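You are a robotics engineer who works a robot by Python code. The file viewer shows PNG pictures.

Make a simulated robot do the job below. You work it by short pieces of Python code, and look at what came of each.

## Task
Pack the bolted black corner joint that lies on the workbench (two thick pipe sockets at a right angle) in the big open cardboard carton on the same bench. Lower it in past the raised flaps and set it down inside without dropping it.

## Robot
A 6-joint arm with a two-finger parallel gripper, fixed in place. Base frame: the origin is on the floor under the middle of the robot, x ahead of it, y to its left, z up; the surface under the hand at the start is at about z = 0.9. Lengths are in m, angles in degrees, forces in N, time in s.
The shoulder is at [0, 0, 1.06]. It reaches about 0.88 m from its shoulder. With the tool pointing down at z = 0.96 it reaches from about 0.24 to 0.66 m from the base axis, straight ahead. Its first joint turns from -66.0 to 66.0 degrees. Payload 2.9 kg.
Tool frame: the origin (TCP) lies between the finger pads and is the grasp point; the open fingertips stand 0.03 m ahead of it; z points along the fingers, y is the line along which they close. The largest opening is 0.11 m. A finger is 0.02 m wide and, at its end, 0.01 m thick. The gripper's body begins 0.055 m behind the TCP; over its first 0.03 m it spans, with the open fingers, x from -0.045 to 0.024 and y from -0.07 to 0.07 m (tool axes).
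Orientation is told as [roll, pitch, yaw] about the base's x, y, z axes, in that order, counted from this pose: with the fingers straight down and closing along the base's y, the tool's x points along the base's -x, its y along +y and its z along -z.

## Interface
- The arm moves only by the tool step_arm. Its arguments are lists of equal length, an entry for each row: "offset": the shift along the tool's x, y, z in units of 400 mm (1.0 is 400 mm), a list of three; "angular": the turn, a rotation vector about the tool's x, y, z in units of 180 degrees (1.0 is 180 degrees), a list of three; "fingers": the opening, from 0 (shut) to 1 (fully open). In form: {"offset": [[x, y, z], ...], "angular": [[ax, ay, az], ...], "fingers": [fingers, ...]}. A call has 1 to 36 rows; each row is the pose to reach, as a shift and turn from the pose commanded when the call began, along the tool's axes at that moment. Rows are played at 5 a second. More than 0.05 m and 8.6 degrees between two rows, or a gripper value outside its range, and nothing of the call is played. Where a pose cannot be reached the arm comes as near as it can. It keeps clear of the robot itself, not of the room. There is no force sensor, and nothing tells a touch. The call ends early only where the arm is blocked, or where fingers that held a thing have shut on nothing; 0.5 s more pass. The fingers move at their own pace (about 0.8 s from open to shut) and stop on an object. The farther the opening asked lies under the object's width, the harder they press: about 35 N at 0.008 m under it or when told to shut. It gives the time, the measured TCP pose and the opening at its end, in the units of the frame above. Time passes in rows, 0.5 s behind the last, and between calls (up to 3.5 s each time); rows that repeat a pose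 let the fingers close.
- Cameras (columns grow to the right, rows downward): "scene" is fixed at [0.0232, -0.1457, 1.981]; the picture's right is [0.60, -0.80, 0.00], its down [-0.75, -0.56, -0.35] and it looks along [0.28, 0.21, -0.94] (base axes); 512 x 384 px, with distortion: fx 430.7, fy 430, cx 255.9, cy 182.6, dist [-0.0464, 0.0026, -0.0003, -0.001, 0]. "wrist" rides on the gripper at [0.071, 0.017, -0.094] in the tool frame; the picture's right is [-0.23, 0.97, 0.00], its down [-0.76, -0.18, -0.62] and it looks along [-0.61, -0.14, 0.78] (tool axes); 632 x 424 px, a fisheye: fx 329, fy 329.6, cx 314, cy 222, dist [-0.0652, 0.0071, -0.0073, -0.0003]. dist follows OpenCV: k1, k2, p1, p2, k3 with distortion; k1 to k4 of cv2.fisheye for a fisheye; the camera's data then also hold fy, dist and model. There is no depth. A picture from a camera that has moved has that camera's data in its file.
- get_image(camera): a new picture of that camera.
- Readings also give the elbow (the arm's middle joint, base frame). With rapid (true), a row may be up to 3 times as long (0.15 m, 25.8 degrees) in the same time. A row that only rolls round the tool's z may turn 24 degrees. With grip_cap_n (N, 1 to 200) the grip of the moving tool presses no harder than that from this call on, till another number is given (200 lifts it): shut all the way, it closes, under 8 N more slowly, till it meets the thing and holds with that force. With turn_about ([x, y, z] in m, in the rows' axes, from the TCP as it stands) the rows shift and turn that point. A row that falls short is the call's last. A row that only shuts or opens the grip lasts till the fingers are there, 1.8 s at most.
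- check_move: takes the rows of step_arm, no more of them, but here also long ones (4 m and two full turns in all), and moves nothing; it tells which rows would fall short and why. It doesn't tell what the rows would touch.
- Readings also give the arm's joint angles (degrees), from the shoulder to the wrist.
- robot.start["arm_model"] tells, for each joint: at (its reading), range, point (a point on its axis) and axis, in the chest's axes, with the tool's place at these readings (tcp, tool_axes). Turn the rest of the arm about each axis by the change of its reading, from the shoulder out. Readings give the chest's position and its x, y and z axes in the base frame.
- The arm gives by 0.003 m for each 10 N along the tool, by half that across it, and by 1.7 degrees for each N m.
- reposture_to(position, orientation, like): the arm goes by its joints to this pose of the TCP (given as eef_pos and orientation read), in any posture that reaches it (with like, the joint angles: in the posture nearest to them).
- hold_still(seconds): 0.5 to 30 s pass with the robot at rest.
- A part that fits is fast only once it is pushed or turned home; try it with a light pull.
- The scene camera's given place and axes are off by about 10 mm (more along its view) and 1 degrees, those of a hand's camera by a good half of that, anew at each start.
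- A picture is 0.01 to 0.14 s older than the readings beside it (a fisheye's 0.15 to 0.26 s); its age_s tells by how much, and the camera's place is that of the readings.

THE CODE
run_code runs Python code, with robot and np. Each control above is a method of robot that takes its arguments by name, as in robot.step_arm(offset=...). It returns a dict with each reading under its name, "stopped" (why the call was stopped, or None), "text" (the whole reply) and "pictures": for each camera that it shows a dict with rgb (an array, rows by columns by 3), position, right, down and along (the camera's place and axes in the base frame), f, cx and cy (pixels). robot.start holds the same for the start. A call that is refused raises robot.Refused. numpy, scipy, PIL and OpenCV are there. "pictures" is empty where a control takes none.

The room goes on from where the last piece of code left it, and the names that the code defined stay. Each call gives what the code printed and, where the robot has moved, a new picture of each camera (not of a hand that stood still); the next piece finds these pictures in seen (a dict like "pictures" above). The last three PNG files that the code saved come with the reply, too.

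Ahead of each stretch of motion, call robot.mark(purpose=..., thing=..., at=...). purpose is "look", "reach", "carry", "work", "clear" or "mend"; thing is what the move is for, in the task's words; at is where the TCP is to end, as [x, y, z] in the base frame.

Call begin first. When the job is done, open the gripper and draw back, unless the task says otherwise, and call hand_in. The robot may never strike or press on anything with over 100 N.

Request:
begin()

```text
The code runs in /workdir/runs/start0.
clock: 0.0
eef_pos: [0.3653, 0.1305, 1.2314]
orientation: [0.0, 0.1, 0.0]
gripper_width: 0.1099
joint angles: [-19.7, 7.1, 0.0, 86.1, 0.0, 86.8, 19.6]
elbow: [0.0701, 0.0255, 1.4216]
chest position: [0.0007, -0.0001, 1.0602]
chest axes: [[1.0, 0.0, 0.0], [0.0, 1.0, 0.0], [0.0, 0.0, 1.0]]
at 0 s; pictures: scene, wrist
```

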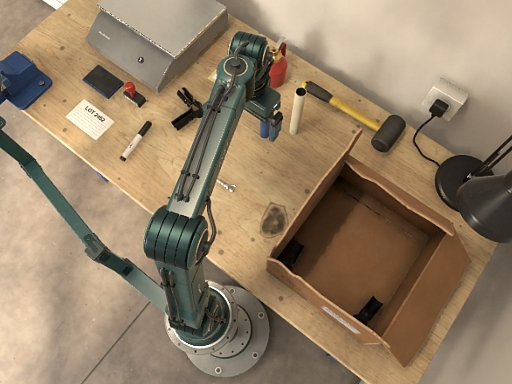

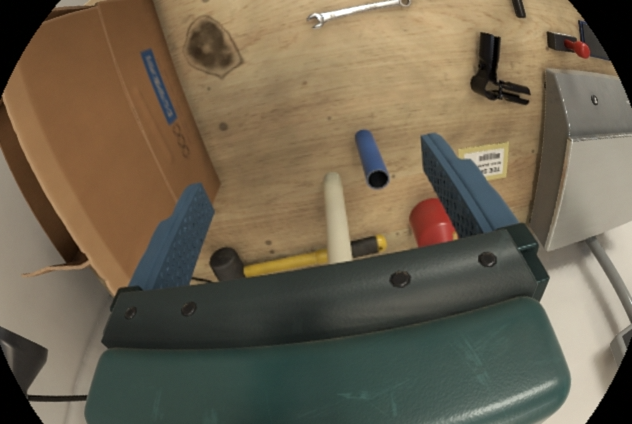

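```python
import cv2, json
from PIL import Image
s=robot.start
for k,v in s.items():
    if k!='pictures': print(k, v)
for c,p in s['pictures'].items():
    print(c,{k:v for k,v in p.items() if k!='rgb'})
def crop(p,box,sc,name):
    im=Image.fromarray(p['rgb'] if isinstance(p,dict) else p).crop(box)
    im=im.resize((im.width*sc,im.height*sc),Image.BICUBIC); im.save(name)
P0=s['pictures']
crop(P0['scene'],(0,0,512,384),3,'a.png')
crop(P0['scene'],(150,70,230,150),10,'b.png')
crop(P0['wrist'],(440,10,560,130),8,'c.png')
```

```text
stopped None
text clock: 0.0
eef_pos: [0.3653, 0.1305, 1.2314]
orientation: [0.0, 0.1, 0.0]
gripper_width: 0.1099
joint angles: [-19.7, 7.1, 0.0, 86.1, 0.0, 86.8, 19.6]
elbow: [0.0701, 0.0255, 1.4216]
chest position: [0.0007, -0.0001, 1.0602]
chest axes: [[1.0, 0.0, 0.0], [0.0, 1.0, 0.0], [0.0, 0.0, 1.0]]
clock 0.0
eef_pos [0.3653, 0.1305, 1.2314]
orientation [0.0, 0.1, 0.0]
gripper_width 0.1099
joint angles [-19.7, 7.1, 0.0, 86.1, 0.0, 86.8, 19.6]
elbow [0.0701, 0.0255, 1.4216]
chest position [0.0007, -0.0001, 1.0602]
chest axes [[1.0, 0.0, 0.0], [0.0, 1.0, 0.0], [0.0, 0.0, 1.0]]
arm_model {'at': [-19.67, 7.06, 0.0, 86.11, 0.03, 86.84, 19.64], 'range': [[-64.0, 64.0], [-84.0, 118.0], [0.0, 0.0], [2.0, 147.0], [-84.0, 84.0], [-115.0, 115.0], [-172.0, 172.0]], 'point': [[0.0, 0.0, -0.119], [0.0, 0.0, 0.0], [0.0128, 0.0046, 0.1093], [0.0697, 0.0249, 0.3608], [0.3083, 0.1102, 0.3759], [0.3653, 0.1306, 0.3726], [0.3653, 0.1305, 0.3066]], 'axis': [[0.0, 0.0, -1.0], [-0.3366, 0.9416, 0.0], [0.0, 0.0, 0.0], [-0.3366, 0.9416, 0.0], [-0.0522, -0.0187, -0.9985], [-0.3361, 0.9418, 0.0], [-0.0002, -0.0001, -1.0]], 'slides': [False, False, False, False, False, False, False], 'tcp': [0.3653, 0.1305, 0.1716], 'tool_axes': [[-1.0, 0.0, 0.0002], [0.0, 1.0, -0.0001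], [-0.0002, -0.0001, -1.0]]}
scene {'position': array([ 0.0232, -0.1457,  1.981 ]), 'right': array([ 0.5959, -0.8031,  0.    ]), 'down': array([-0.751 , -0.5573, -0.3542]), 'along': array([ 0.2844,  0.211 , -0.9352]), 'f': 430.7, 'cx': 255.9, 'cy': 182.6, 'fy': 430.0, 'dist': array([-0.0464,  0.0026, -0.0003, -0.001 ,  0.    ]), 'model': 'radial', 'age_s': 0.049}
wrist {'position': array([0.2933, 0.1471, 1.3254]), 'right': array([2.264e-01, 9.740e-01, 9.000e-04]), 'down': array([ 0.7619, -0.1777,  0.6229]), 'along': array([ 0.6068, -0.1403, -0.7824]), 'f': 329.0, 'cx': 314.0, 'cy': 222.0, 'fy': 329.6, 'dist': array([-0.0652,  0.0071, -0.0073, -0.0003]), 'model': 'fisheye', 'age_s': 0.168}
at 0 s; pictures: a.png, b.png, c.png
```

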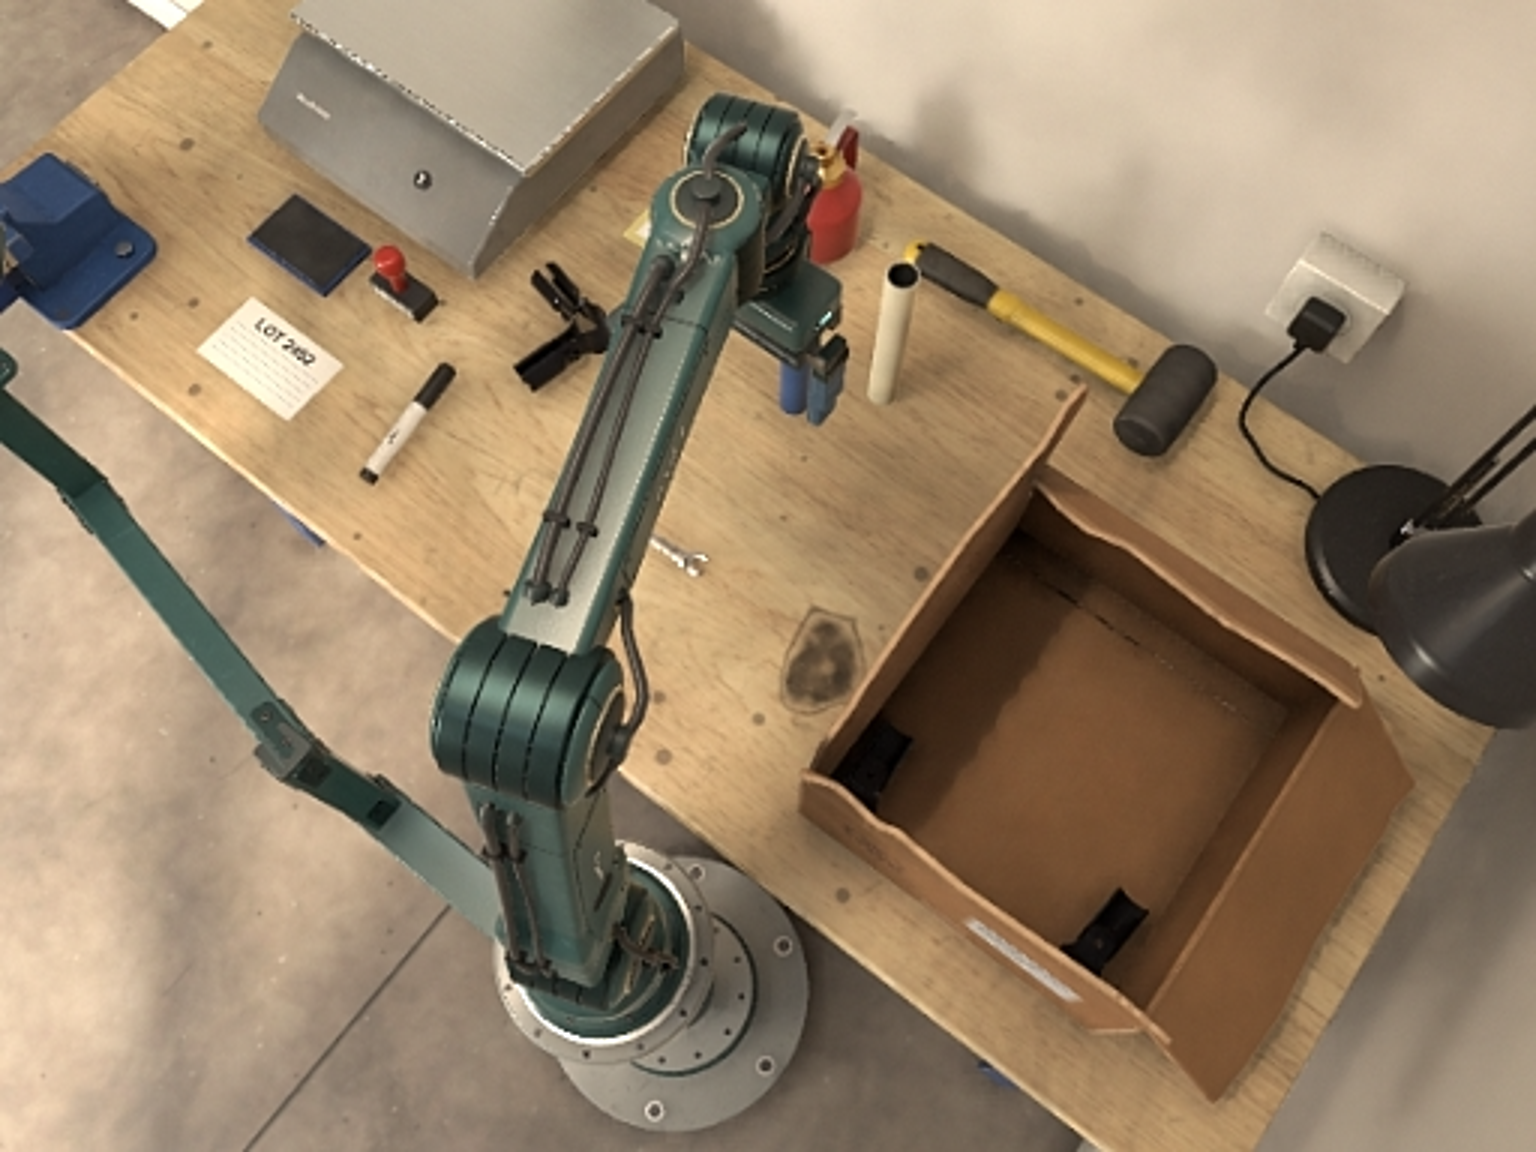

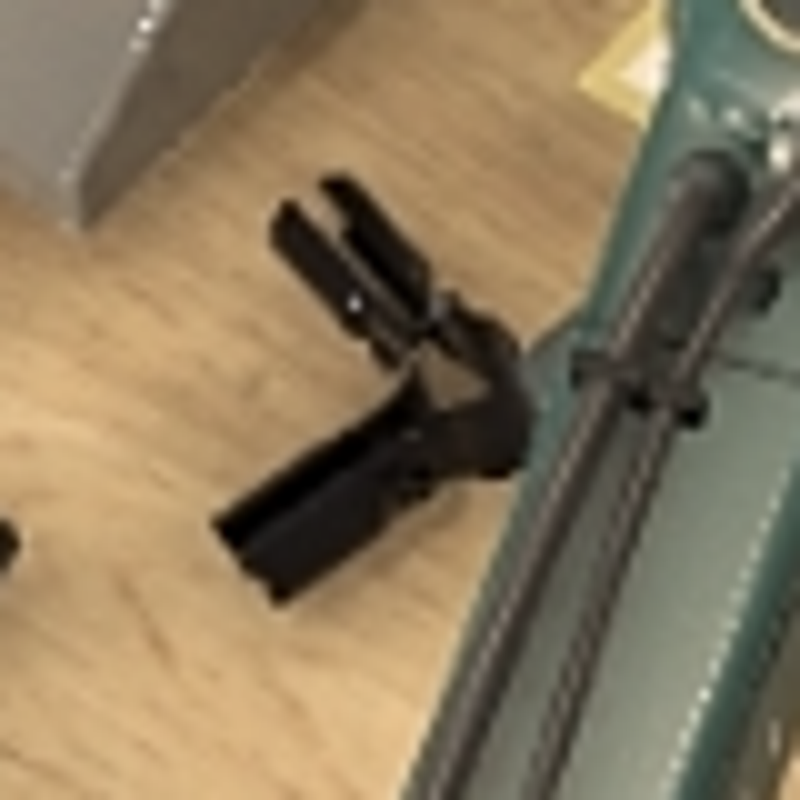

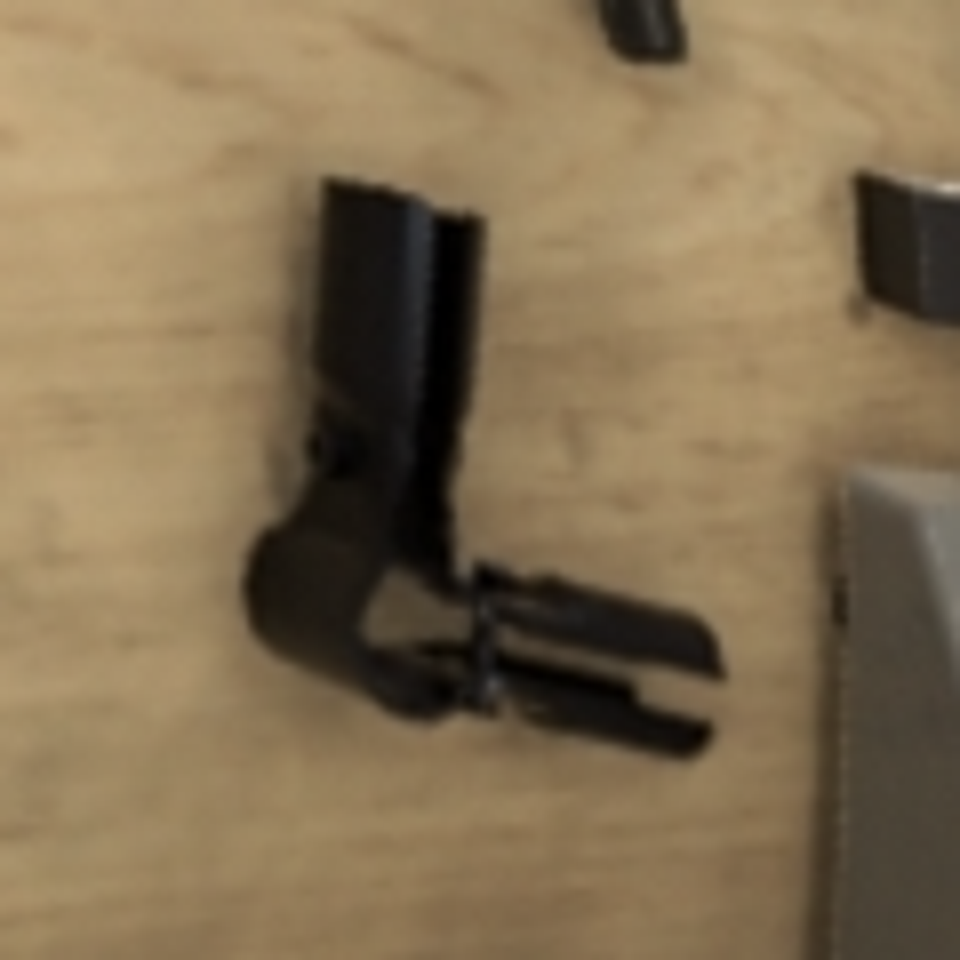

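```python
def ray(p,uv):
    K=np.array([[p['f'],0,p['cx']],[0,p['fy'],p['cy']],[0,0,1.]])
    pts=np.array(uv,float).reshape(-1,1,2)
    if p['model']=='fisheye': n=cv2.fisheye.undistortPoints(pts,K,np.array(p['dist'],float))
    else: n=cv2.undistortPoints(pts,K,np.array(p['dist'],float))
    n=n.reshape(-1,2)
    d=n[:,:1]*p['right']+n[:,1:]*p['down']+p['along']
    d/=np.linalg.norm(d,axis=1,keepdims=True)
    return d if len(d)>1 else d[0]
def onz(p,uv,z):
    d=ray(p,uv); o=np.array(p['position'])
    return o+d*((z-o[2])/d[...,2:3])
def proj(p,X):
    X=np.array(X,float).reshape(-1,3)-p['position']
    c=np.stack([X@p['right'],X@p['down'],X@p['along']],1)
    K=np.array([[p['f'],0,p['cx']],[0,p['fy'],p['cy']],[0,0,1.]])
    if p['model']=='fisheye': uv,_=cv2.fisheye.projectPoints(c.reshape(-1,1,3),np.zeros(3),np.zeros(3),K,np.array(p['dist'],float))
    else: uv,_=cv2.projectPoints(c,np.zeros(3),np.zeros(3),K,np.array(p['dist'],float))
    return uv.reshape(-1,2)
def tri(*obs):
    A=np.zeros((3,3));b=np.zeros(3)
    L=[]
    for p,uv in obs:
        d=ray(p,uv);M=np.eye(3)-np.outer(d,d);A+=M;b+=M@p['position'];L.append((M,p['position']))
    X=np.linalg.solve(A,b)
    return X.round(4),[round(float(np.linalg.norm(M@(X-o))),4) for M,o in L]
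np.set_printoptions(precision=4,suppress=True)
S,W=P0['scene'],P0['wrist']
print('knot',tri((S,(820/3,662/3)),(W,(211,46))))
print('dot',tri((S,(921/3,574/3)),(W,(223,126))))
print('wrench head',tri((S,(695/3,565/3)),(W,(316,20))))
print('marker tip',tri((S,(447/3,368/3)),(W,(521,16))))
print('stamp knob',tri((S,(388/3,260/3)),(W,(584,50))))
print('white base',tri((S,(880/3,400/3)),(W,(333,176))))
print('joint hole',tri((S,(150+44.5,70+38)),(W,(440+410/8,10+615/8))))
print('joint tip A',tri((S,(150+28,70+21.5)),(W,(440+710/8,10+650/8))))
print('joint tip B',tri((S,(150+33.5,70+18)),(W,(440+700/8,10+745/8))))
for nm,uv in dict(endA=(174.5,126.5),endB=(181,89.5),corner=(200,111),hole=(194.5,108)).items(): print(nm,onz(S,uv,0.915))
for nm,uv in dict(endA=(440+400/8,10+200/8),endB=(440+710/8,10+700/8),corner=(440+300/8,10+600/8),hole=(440+410/8,10+615/8)).items(): print(nm,onz(W,uv,0.915))
crop(S,(255,115,485,375),5,'a.png')
crop(W,(0,0,632,424),2,'b.png')
g=(255*(S['rgb']/255.)**0.5).astype(np.uint8)
crop(g,(260,220,400,340),8,'c.png')
```

```text
knot (array([0.3039, 0.0002, 0.8758]), [0.0043, 0.0043])
dot (array([ 0.4273, -0.0237,  0.8755]), [0.0051, 0.0051])
wrench head (array([0.3112, 0.1474, 0.8664]), [0.003, 0.003])
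marker tip (array([0.3223, 0.4608, 0.8821]), [0.0, 0.0])
stamp knob (array([0.3544, 0.5398, 0.9578]), [0.0002, 0.0002])
white base (array([0.559 , 0.1139, 0.8615]), [0.0069, 0.0069])
joint hole (array([0.44  , 0.387 , 0.8835]), [0.0026, 0.0026])
joint tip A (array([0.4402, 0.4434, 0.9152]), [0.0007, 0.0007])
joint tip B (array([0.4526, 0.429 , 0.9319]), [0.0012, 0.0012])
endA [0.3467 0.377  0.915 ]
endB [0.4499 0.4406 0.915 ]
corner [0.4274 0.3511 0.915 ]
hole [0.4257 0.3699 0.915 ]
endA [0.3532 0.3762 0.915 ]
endB [0.4514 0.444  0.915 ]
corner [0.4276 0.3482 0.915 ]
hole [0.4317 0.3717 0.915 ]
at 0 s; pictures: a.png, b.png, c.png
```

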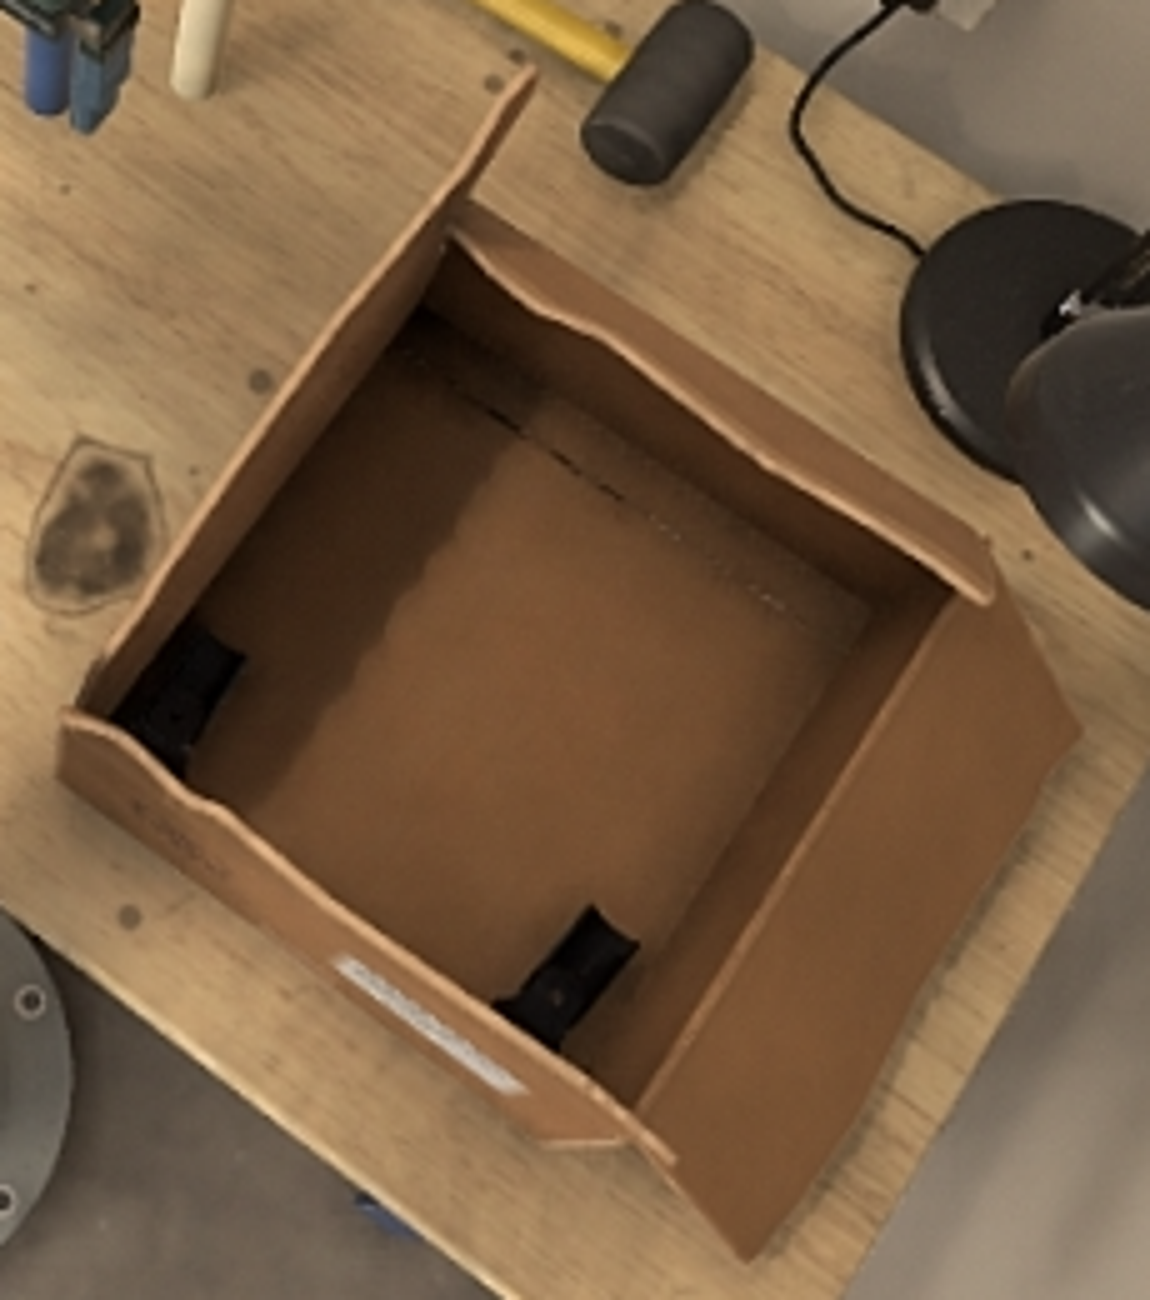

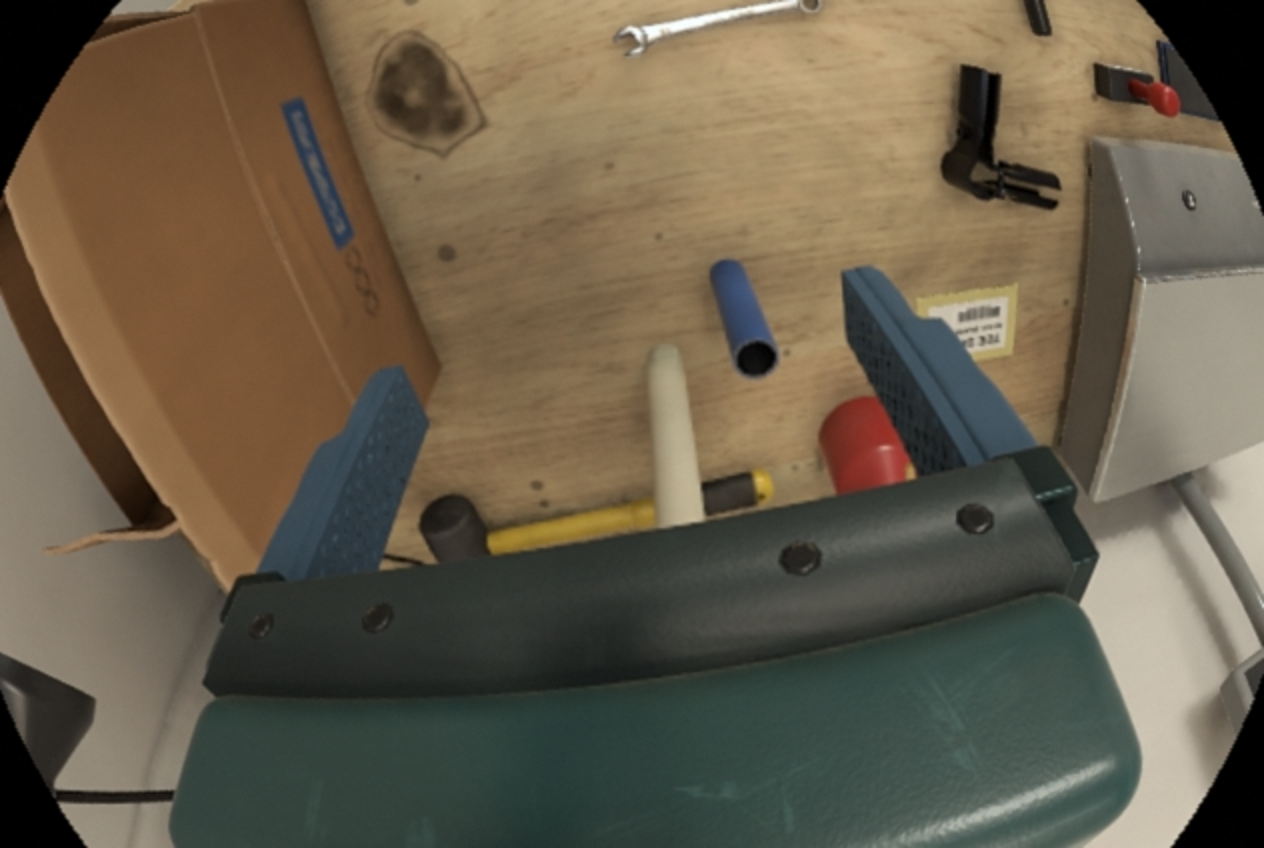

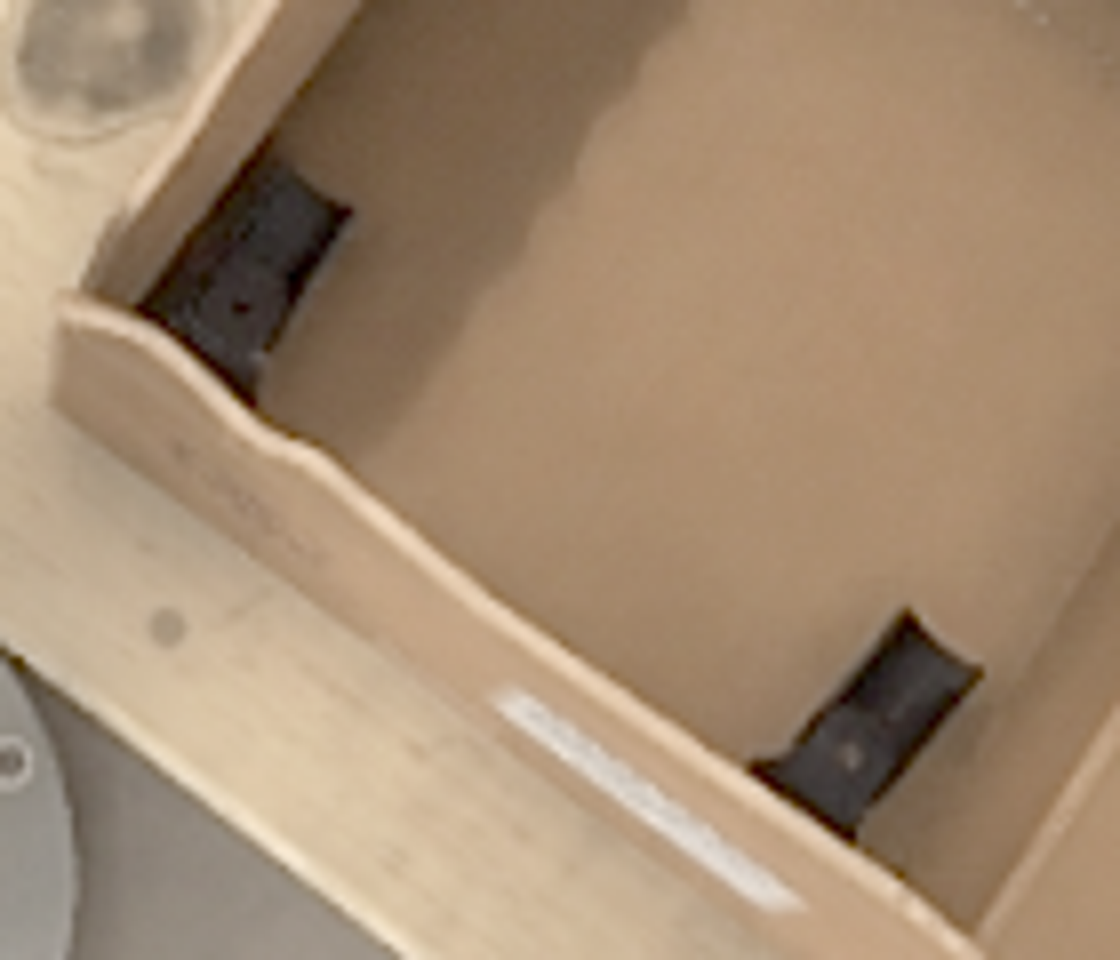

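```python
def ortho(p,z,x0,x1,y0,y1,res=0.001):
    xs=np.arange(x1,x0,-res); ys=np.arange(y1,y0,-res)
    X,Y=np.meshgrid(xs,ys,indexing='ij')
    uv=proj(p,np.stack([X,Y,np.full_like(X,z)],-1)).reshape(*X.shape,2).astype(np.float32)
    return cv2.remap(p['rgb'],uv[...,0],uv[...,1],cv2.INTER_CUBIC)
Image.fromarray(np.vstack([ortho(S,0.9,0.1,0.75,-0.55,0.65),ortho(W,0.9,0.1,0.75,-0.55,0.65)])).save('a.png')
c5=lambda u,v:(255+u/5-.5,115+v/5-.5)
w2=lambda u,v:(u/2-.5,v/2-.5)
print('far flap right top',tri((S,c5(988,600)),(W,w2(47,550))))
print('far flap left top',tri((S,c5(450,232)),(W,w2(175,522))))
print('left flap far top',tri((S,c5(530,68)),(W,w2(228,595))))
print('left flap near top',tri((S,c5(100,660)),(W,w2(5,195))))
print('wall bottom wrist',onz(W,[w2(440,368),w2(305,0)],0.9))
print('floor corners',onz(S,[c5(420,305),c5(870,600),c5(600,1030),c5(60,775),c5(540,1145)],0.9))
for z in (1.0,1.05,1.1,1.15,1.2):
    print(z,'left flap',onz(S,[c5(530,68),c5(100,660)],z)[:,:2].ravel(),'near',onz(S,[c5(65,712),c5(675,1160)],z)[:,:2].ravel(),'far',onz(S,[c5(450,232),c5(988,600)],z)[:,:2].ravel(),'right',onz(S,[c5(750,1260),c5(1082,732)],z)[:,:2].ravel(), 'rfold',onz(S,[c5(640,1110),c5(990,545)],z)[:,:2].ravel())
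crop(W,(0,0,240,320),4,'b.png')
```

```text
far flap right top (array([ 0.4409, -0.345 ,  1.1225]), [0.0069, 0.0069])
far flap left top (array([ 0.4134, -0.0813,  1.1709]), [0.0028, 0.0028])
left flap far top (array([ 0.4712, -0.0745,  1.1839]), [0.0199, 0.0199])
left flap near top (array([ 0.2156, -0.077 ,  1.1629]), [0.029, 0.029])
wall bottom wrist [[ 0.5146 -0.056   0.9   ]
 [ 0.2022 -0.0548  0.9   ]]
floor corners [[ 0.5017 -0.0691  0.9   ]
 [ 0.5027 -0.3466  0.9   ]
 [ 0.2363 -0.3441  0.9   ]
 [ 0.181  -0.0617  0.9   ]
 [ 0.1744 -0.3486  0.9   ]]
1.0 left flap [ 0.6021 -0.0509  0.2202 -0.053 ] near [ 0.1911 -0.0543  0.1896 -0.3804] far [ 0.4994 -0.0671  0.4918 -0.3736] right [ 0.1738 -0.4274  0.462  -0.4388] rfold [ 0.1983 -0.3574  0.5164 -0.3618]
1.05 left flap [ 0.5726 -0.0557  0.2102 -0.0578] near [ 0.1825 -0.0589  0.1811 -0.3685] far [ 0.4752 -0.0711  0.4679 -0.362 ] right [ 0.1661 -0.413   0.4396 -0.4239] rfold [ 0.1894 -0.3467  0.4913 -0.3508]
1.1 left flap [ 0.5431 -0.0606  0.2002 -0.0625] near [ 0.174  -0.0636  0.1726 -0.3565] far [ 0.4509 -0.0751  0.444  -0.3504] right [ 0.1584 -0.3986  0.4172 -0.4089] rfold [ 0.1805 -0.3359  0.4661 -0.3398]
1.15 left flap [ 0.5136 -0.0654  0.1901 -0.0672] near [ 0.1654 -0.0683  0.1642 -0.3445] far [ 0.4266 -0.0791  0.4201 -0.3388] right [ 0.1507 -0.3843  0.3949 -0.394 ] rfold [ 0.1715 -0.3251  0.441  -0.3288]
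1.2 left flap [ 0.4841 -0.0702  0.1801 -0.0719] near [ 0.1568 -0.0729  0.1557 -0.3326] far [ 0.4023 -0.0831  0.3963 -0.3272] right [ 0.1431 -0.3699  0.3725 -0.3791] rfold [ 0.1626 -0.3143  0.4159 -0.3178]
at 0 s; pictures: a.png, b.png
```

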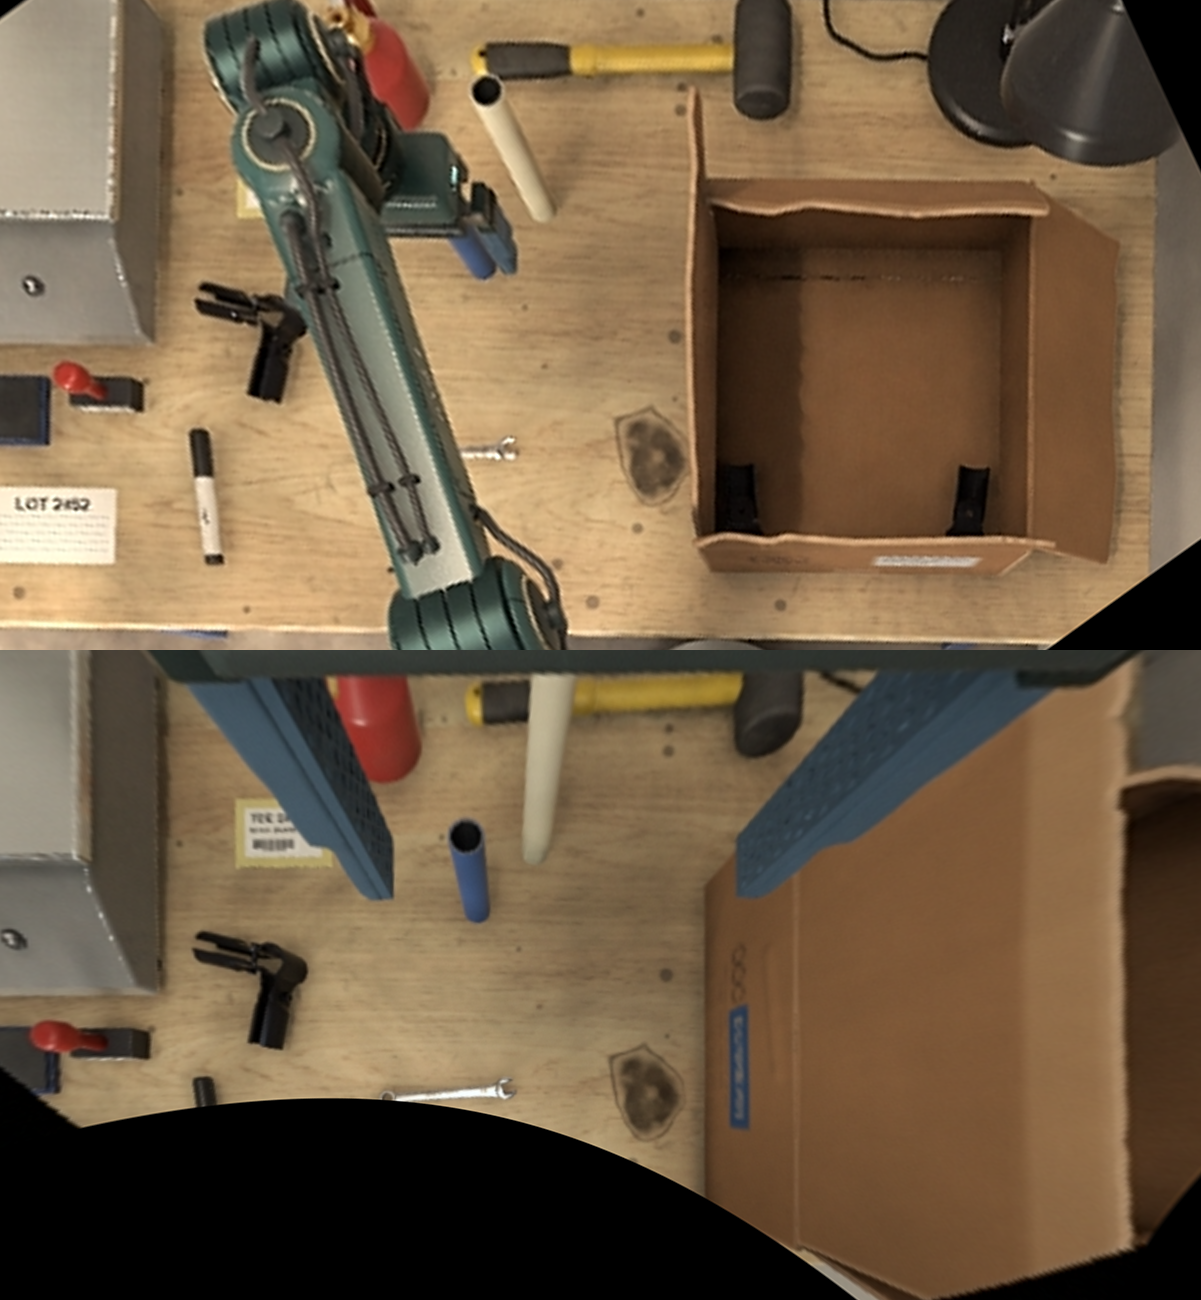

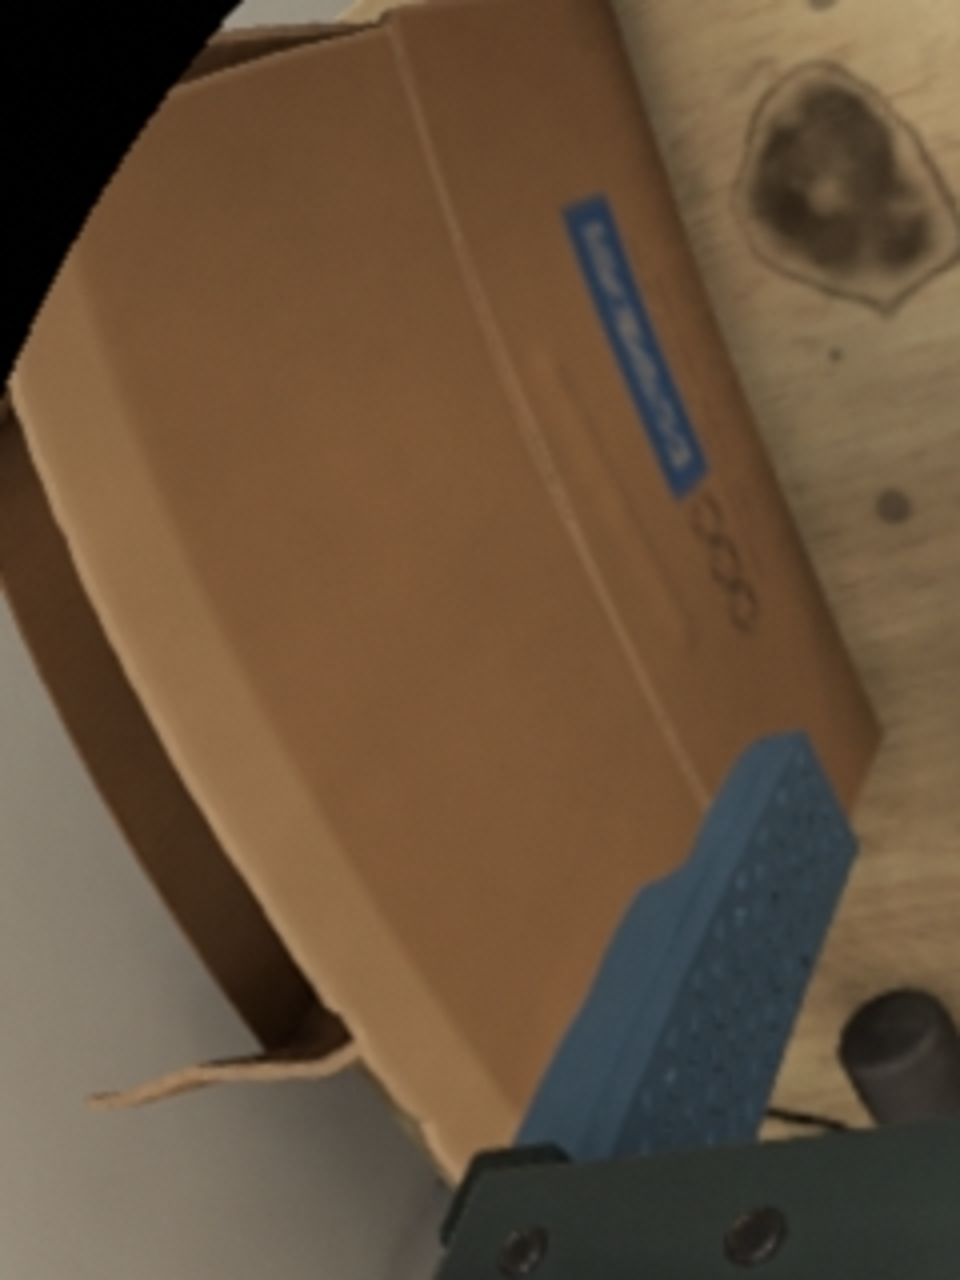

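```python
def grid(im,x0,x1,y0,y1,res,step=0.02):
    im=im.copy()
    for x in np.arange(np.ceil(x0/step)*step,x1,step):
        r=int(round((x1-x)/res)); cv2.line(im,(0,r),(im.shape[1],r),(0,160,255),1); cv2.putText(im,'%.2f'%x,(2,r-2),0,0.4,(255,0,0),1)
    for y in np.arange(np.ceil(y0/step)*step,y1,step):
        c=int(round((y1-y)/res)); cv2.line(im,(c,0),(c,im.shape[0]),(0,160,255),1); cv2.putText(im,'%.2f'%y,(c+2,12),0,0.4,(255,0,0),1)
    return im
gam=lambda a,g=0.55:(255*(a/255.)**g).astype(np.uint8)
b=(0.32,0.52,0.32,0.52,0.0003)
Image.fromarray(np.hstack([grid(gam(ortho(S,0.92,*b)),*b),grid(gam(ortho(W,0.92,*b)),*b)])).save('a.png')
print('grey box top corner',tri((S,(525/3,172/3)),(W,w2(1138,277))))
print('grey box foot',tri((S,(473/3,278/3)),(W,w2(1088,143))))
print('white top',[onz(S,(902/3,275/3),z) for z in (1.05,1.1,1.15)])
print('blue top',[onz(W,w2(756,358),z) for z in (1.0,1.03,1.06)])
for uv in (w2(170,810),w2(1140,760),w2(1070,597),w2(205,700)):
    d=ray(W,uv); print('body',W['position']+d*((0.3653-0.024-W['position'][0])/d[0])-np.array(s['eef_pos']))
from scipy.spatial.transform import Rotation as Rot
R0=np.diag([-1.,1,-1])
def Rof(r,p,y): return Rot.from_euler('xyz',[r,p,y],degrees=True).as_matrix()@R0
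cmd=dict(p=np.array(s['eef_pos']),R=Rof(0,0,0),f=1.0)
def rows(Ps,Rs,Fs):
    return dict(offset=[(cmd['R'].T@(p-cmd['p'])/0.4).tolist() for p in Ps],
      angular=[(Rot.from_matrix(cmd['R'].T@R).as_rotvec()/np.pi).tolist() for R in Rs],fingers=[float(np.clip(f,0,1)) for f in Fs])
def play(Ps,Rs,Fs,**kw):
    r=robot.step_arm(**rows(Ps,Rs,Fs),**kw)
    cmd.update(p=np.array(Ps[-1]),R=Rs[-1],f=Fs[-1]); print(r['text']); print('stopped',r['stopped']); return r
from math import comb
def bez(C,n,ease=True):
    C=np.array(C,float);k=len(C)-1;t=np.linspace(0,1,500)[:,None]
    B=sum(comb(k,i)*t**i*(1-t)**(k-i)*C[i] for i in range(k+1))
    L=np.r_[0,np.cumsum(np.linalg.norm(np.diff(B,axis=0),axis=1))]
    u=np.arange(1,n+1)/n; u=u*u*(3-2*u) if ease else u
    return np.stack([np.interp(u*L[-1],L,B[:,j]) for j in range(3)],1),u
pre=np.array([0.381,0.372,1.02])
Ps,u=bez([cmd['p'],[0.378,0.33,1.17],pre],13)
Rs=[Rof(0,0,-15*a) for a in u];Fs=[1-0.35*a for a in u]
print(np.linalg.norm(np.diff(Ps,axis=0),axis=1).max())
print(robot.check_move(**rows(Ps,Rs,Fs))['text'])
test=[pre,[0.381,0.372,0.934],[0.37,0.3,1.2],[0.35,0.05,1.28],[0.305,-0.22,1.28],[0.305,-0.22,0.94]]
print(robot.check_move(**rows(np.array(test),[Rof(0,0,y) for y in (-15,-15,-15,-15,-15,-15)],[1]*6))['text'])
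```

```text
grey box top corner (array([0.4958, 0.4897, 0.976 ]), [0.0009, 0.0009])
grey box foot (array([0.4227, 0.5228, 0.857 ]), [0.0004, 0.0004])
white top [array([0.5707, 0.1199, 1.05  ]), array([0.5413, 0.1057, 1.1   ]), array([0.5119, 0.0914, 1.15  ])]
blue top [array([0.4994, 0.1756, 1.    ]), array([0.4804, 0.173 , 1.03  ]), array([0.4614, 0.1703, 1.06  ])]
body [-0.024  -0.0471  0.0823]
body [-0.024   0.0472  0.0841]
body [-0.024   0.0465  0.0659]
body [-0.024  -0.0468  0.0662]
0.03867959648190905
every row is in reach
every row is in reach
at 0 s; pictures: scene, wrist, a.png
```

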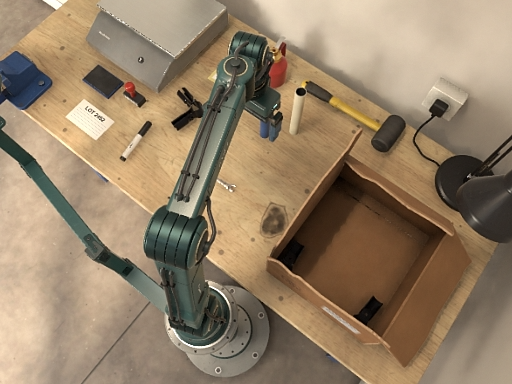

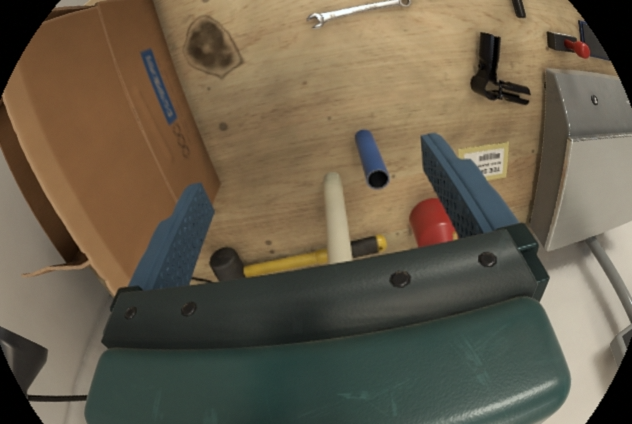

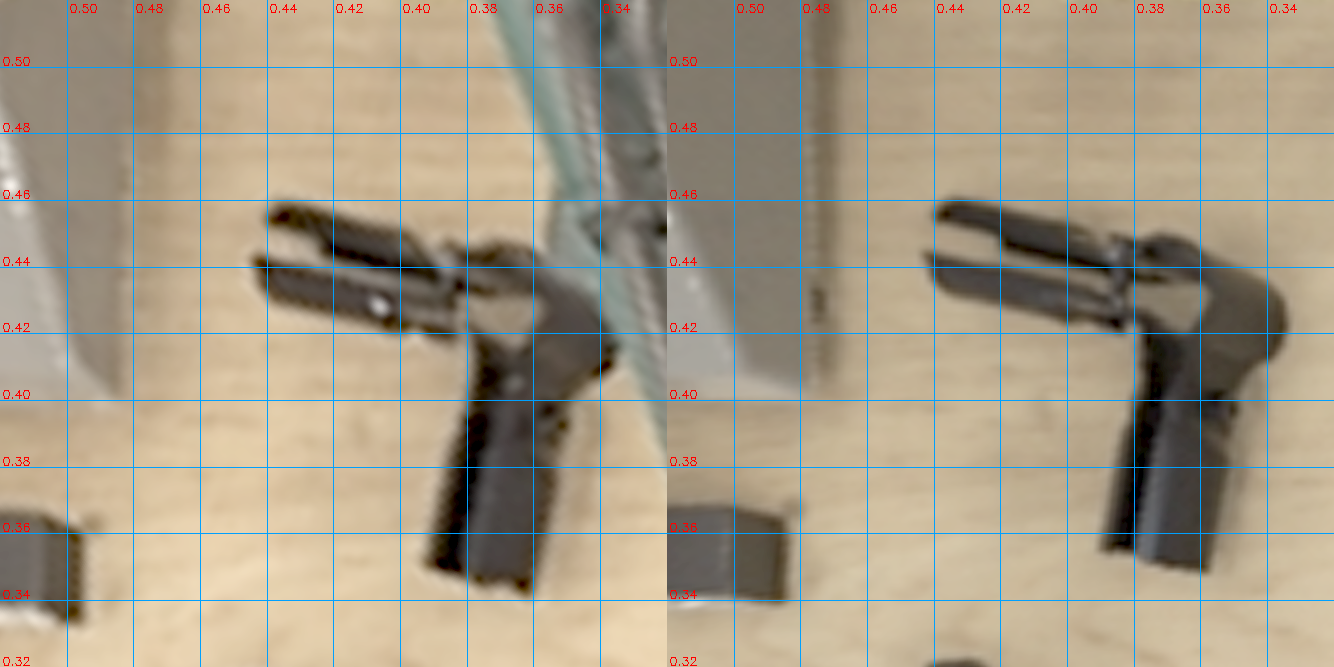

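```python
pre=np.array([0.378,0.369,1.01])
robot.mark(purpose="reach",thing="bolted black corner joint",at=pre.tolist())
Ps,u=bez([cmd['p'],[0.377,0.35,1.17],pre],13)
Rs=[Rof(0,0,-13*a) for a in u];Fs=[1-0.35*a for a in u]
r1=play(Ps,Rs,Fs)
```

```text
clock: 3.2
eef_pos: [0.3759, 0.3677, 1.0103]
orientation: [0.1, -0.2, -12.9]
gripper_width: 0.0711
joint angles: [-44.4, 36.1, 0.0, 83.5, 0.3, 60.3, 57.1]
elbow: [0.1726, 0.1682, 1.3427]
joints allow a turn about the tool's z of: [110.0, -230.0]
chest position: [0.0007, -0.0001, 1.0602]
chest axes: [[1.0, 0.0, 0.0], [0.0, 1.0, 0.0], [0.0, 0.0, 1.0]]
stopped None
at 3 s; pictures: scene, wrist
```

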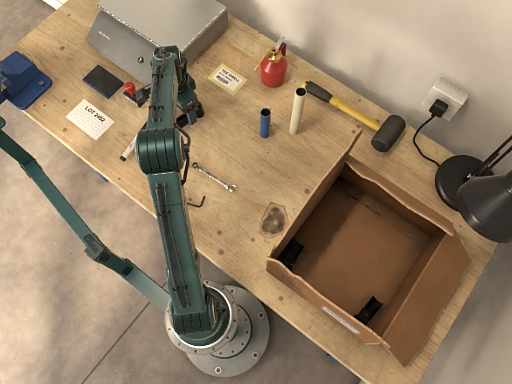

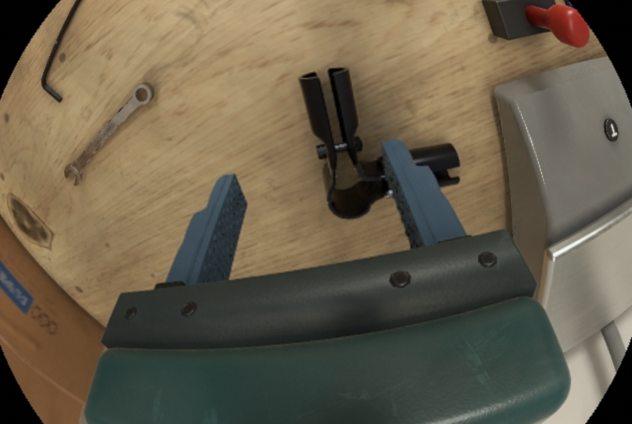

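```python
W1=robot.get_image(camera='wrist')['pictures']['wrist']; S1=seen['scene']
print({k:v for k,v in W1.items() if k!='rgb'})
print({k:v for k,v in seen['wrist'].items() if k!='rgb'})
crop(gam(W1['rgb']),(280,50,480,230),5,'a.png')
b=(0.28,0.62,0.05,0.55,0.0005)
Image.fromarray(np.vstack([ortho(W,0.9,*b),ortho(W1,0.9,*b)])).save('b.png')
b=(0.32,0.52,0.32,0.52,0.0003)
Image.fromarray(np.hstack([grid(gam(ortho(W1,0.92,*b)),*b),grid(gam(ortho(W,0.92,*b)),*b)])).save('c.png')
```

```text
{'position': array([0.3114, 0.4011, 1.1038]), 'right': array([0.44  , 0.898 , 0.0039]), 'down': array([ 0.6996, -0.3455,  0.6254]), 'along': array([ 0.563 , -0.2725, -0.7802]), 'f': 329.0, 'cx': 314.0, 'cy': 222.0, 'fy': 329.6, 'dist': array([-0.0652,  0.0071, -0.0073, -0.0003]), 'model': 'fisheye', 'age_s': 0.165}
{'position': array([0.3114, 0.4011, 1.1038]), 'right': array([0.44  , 0.898 , 0.0039]), 'down': array([ 0.6996, -0.3455,  0.6254]), 'along': array([ 0.563 , -0.2725, -0.7802]), 'f': 329.0, 'cx': 314.0, 'cy': 222.0, 'fy': 329.6, 'dist': array([-0.0652,  0.0071, -0.0073, -0.0003]), 'model': 'fisheye', 'age_s': 0.165}
at 3 s; pictures: a.png, b.png, c.png
```

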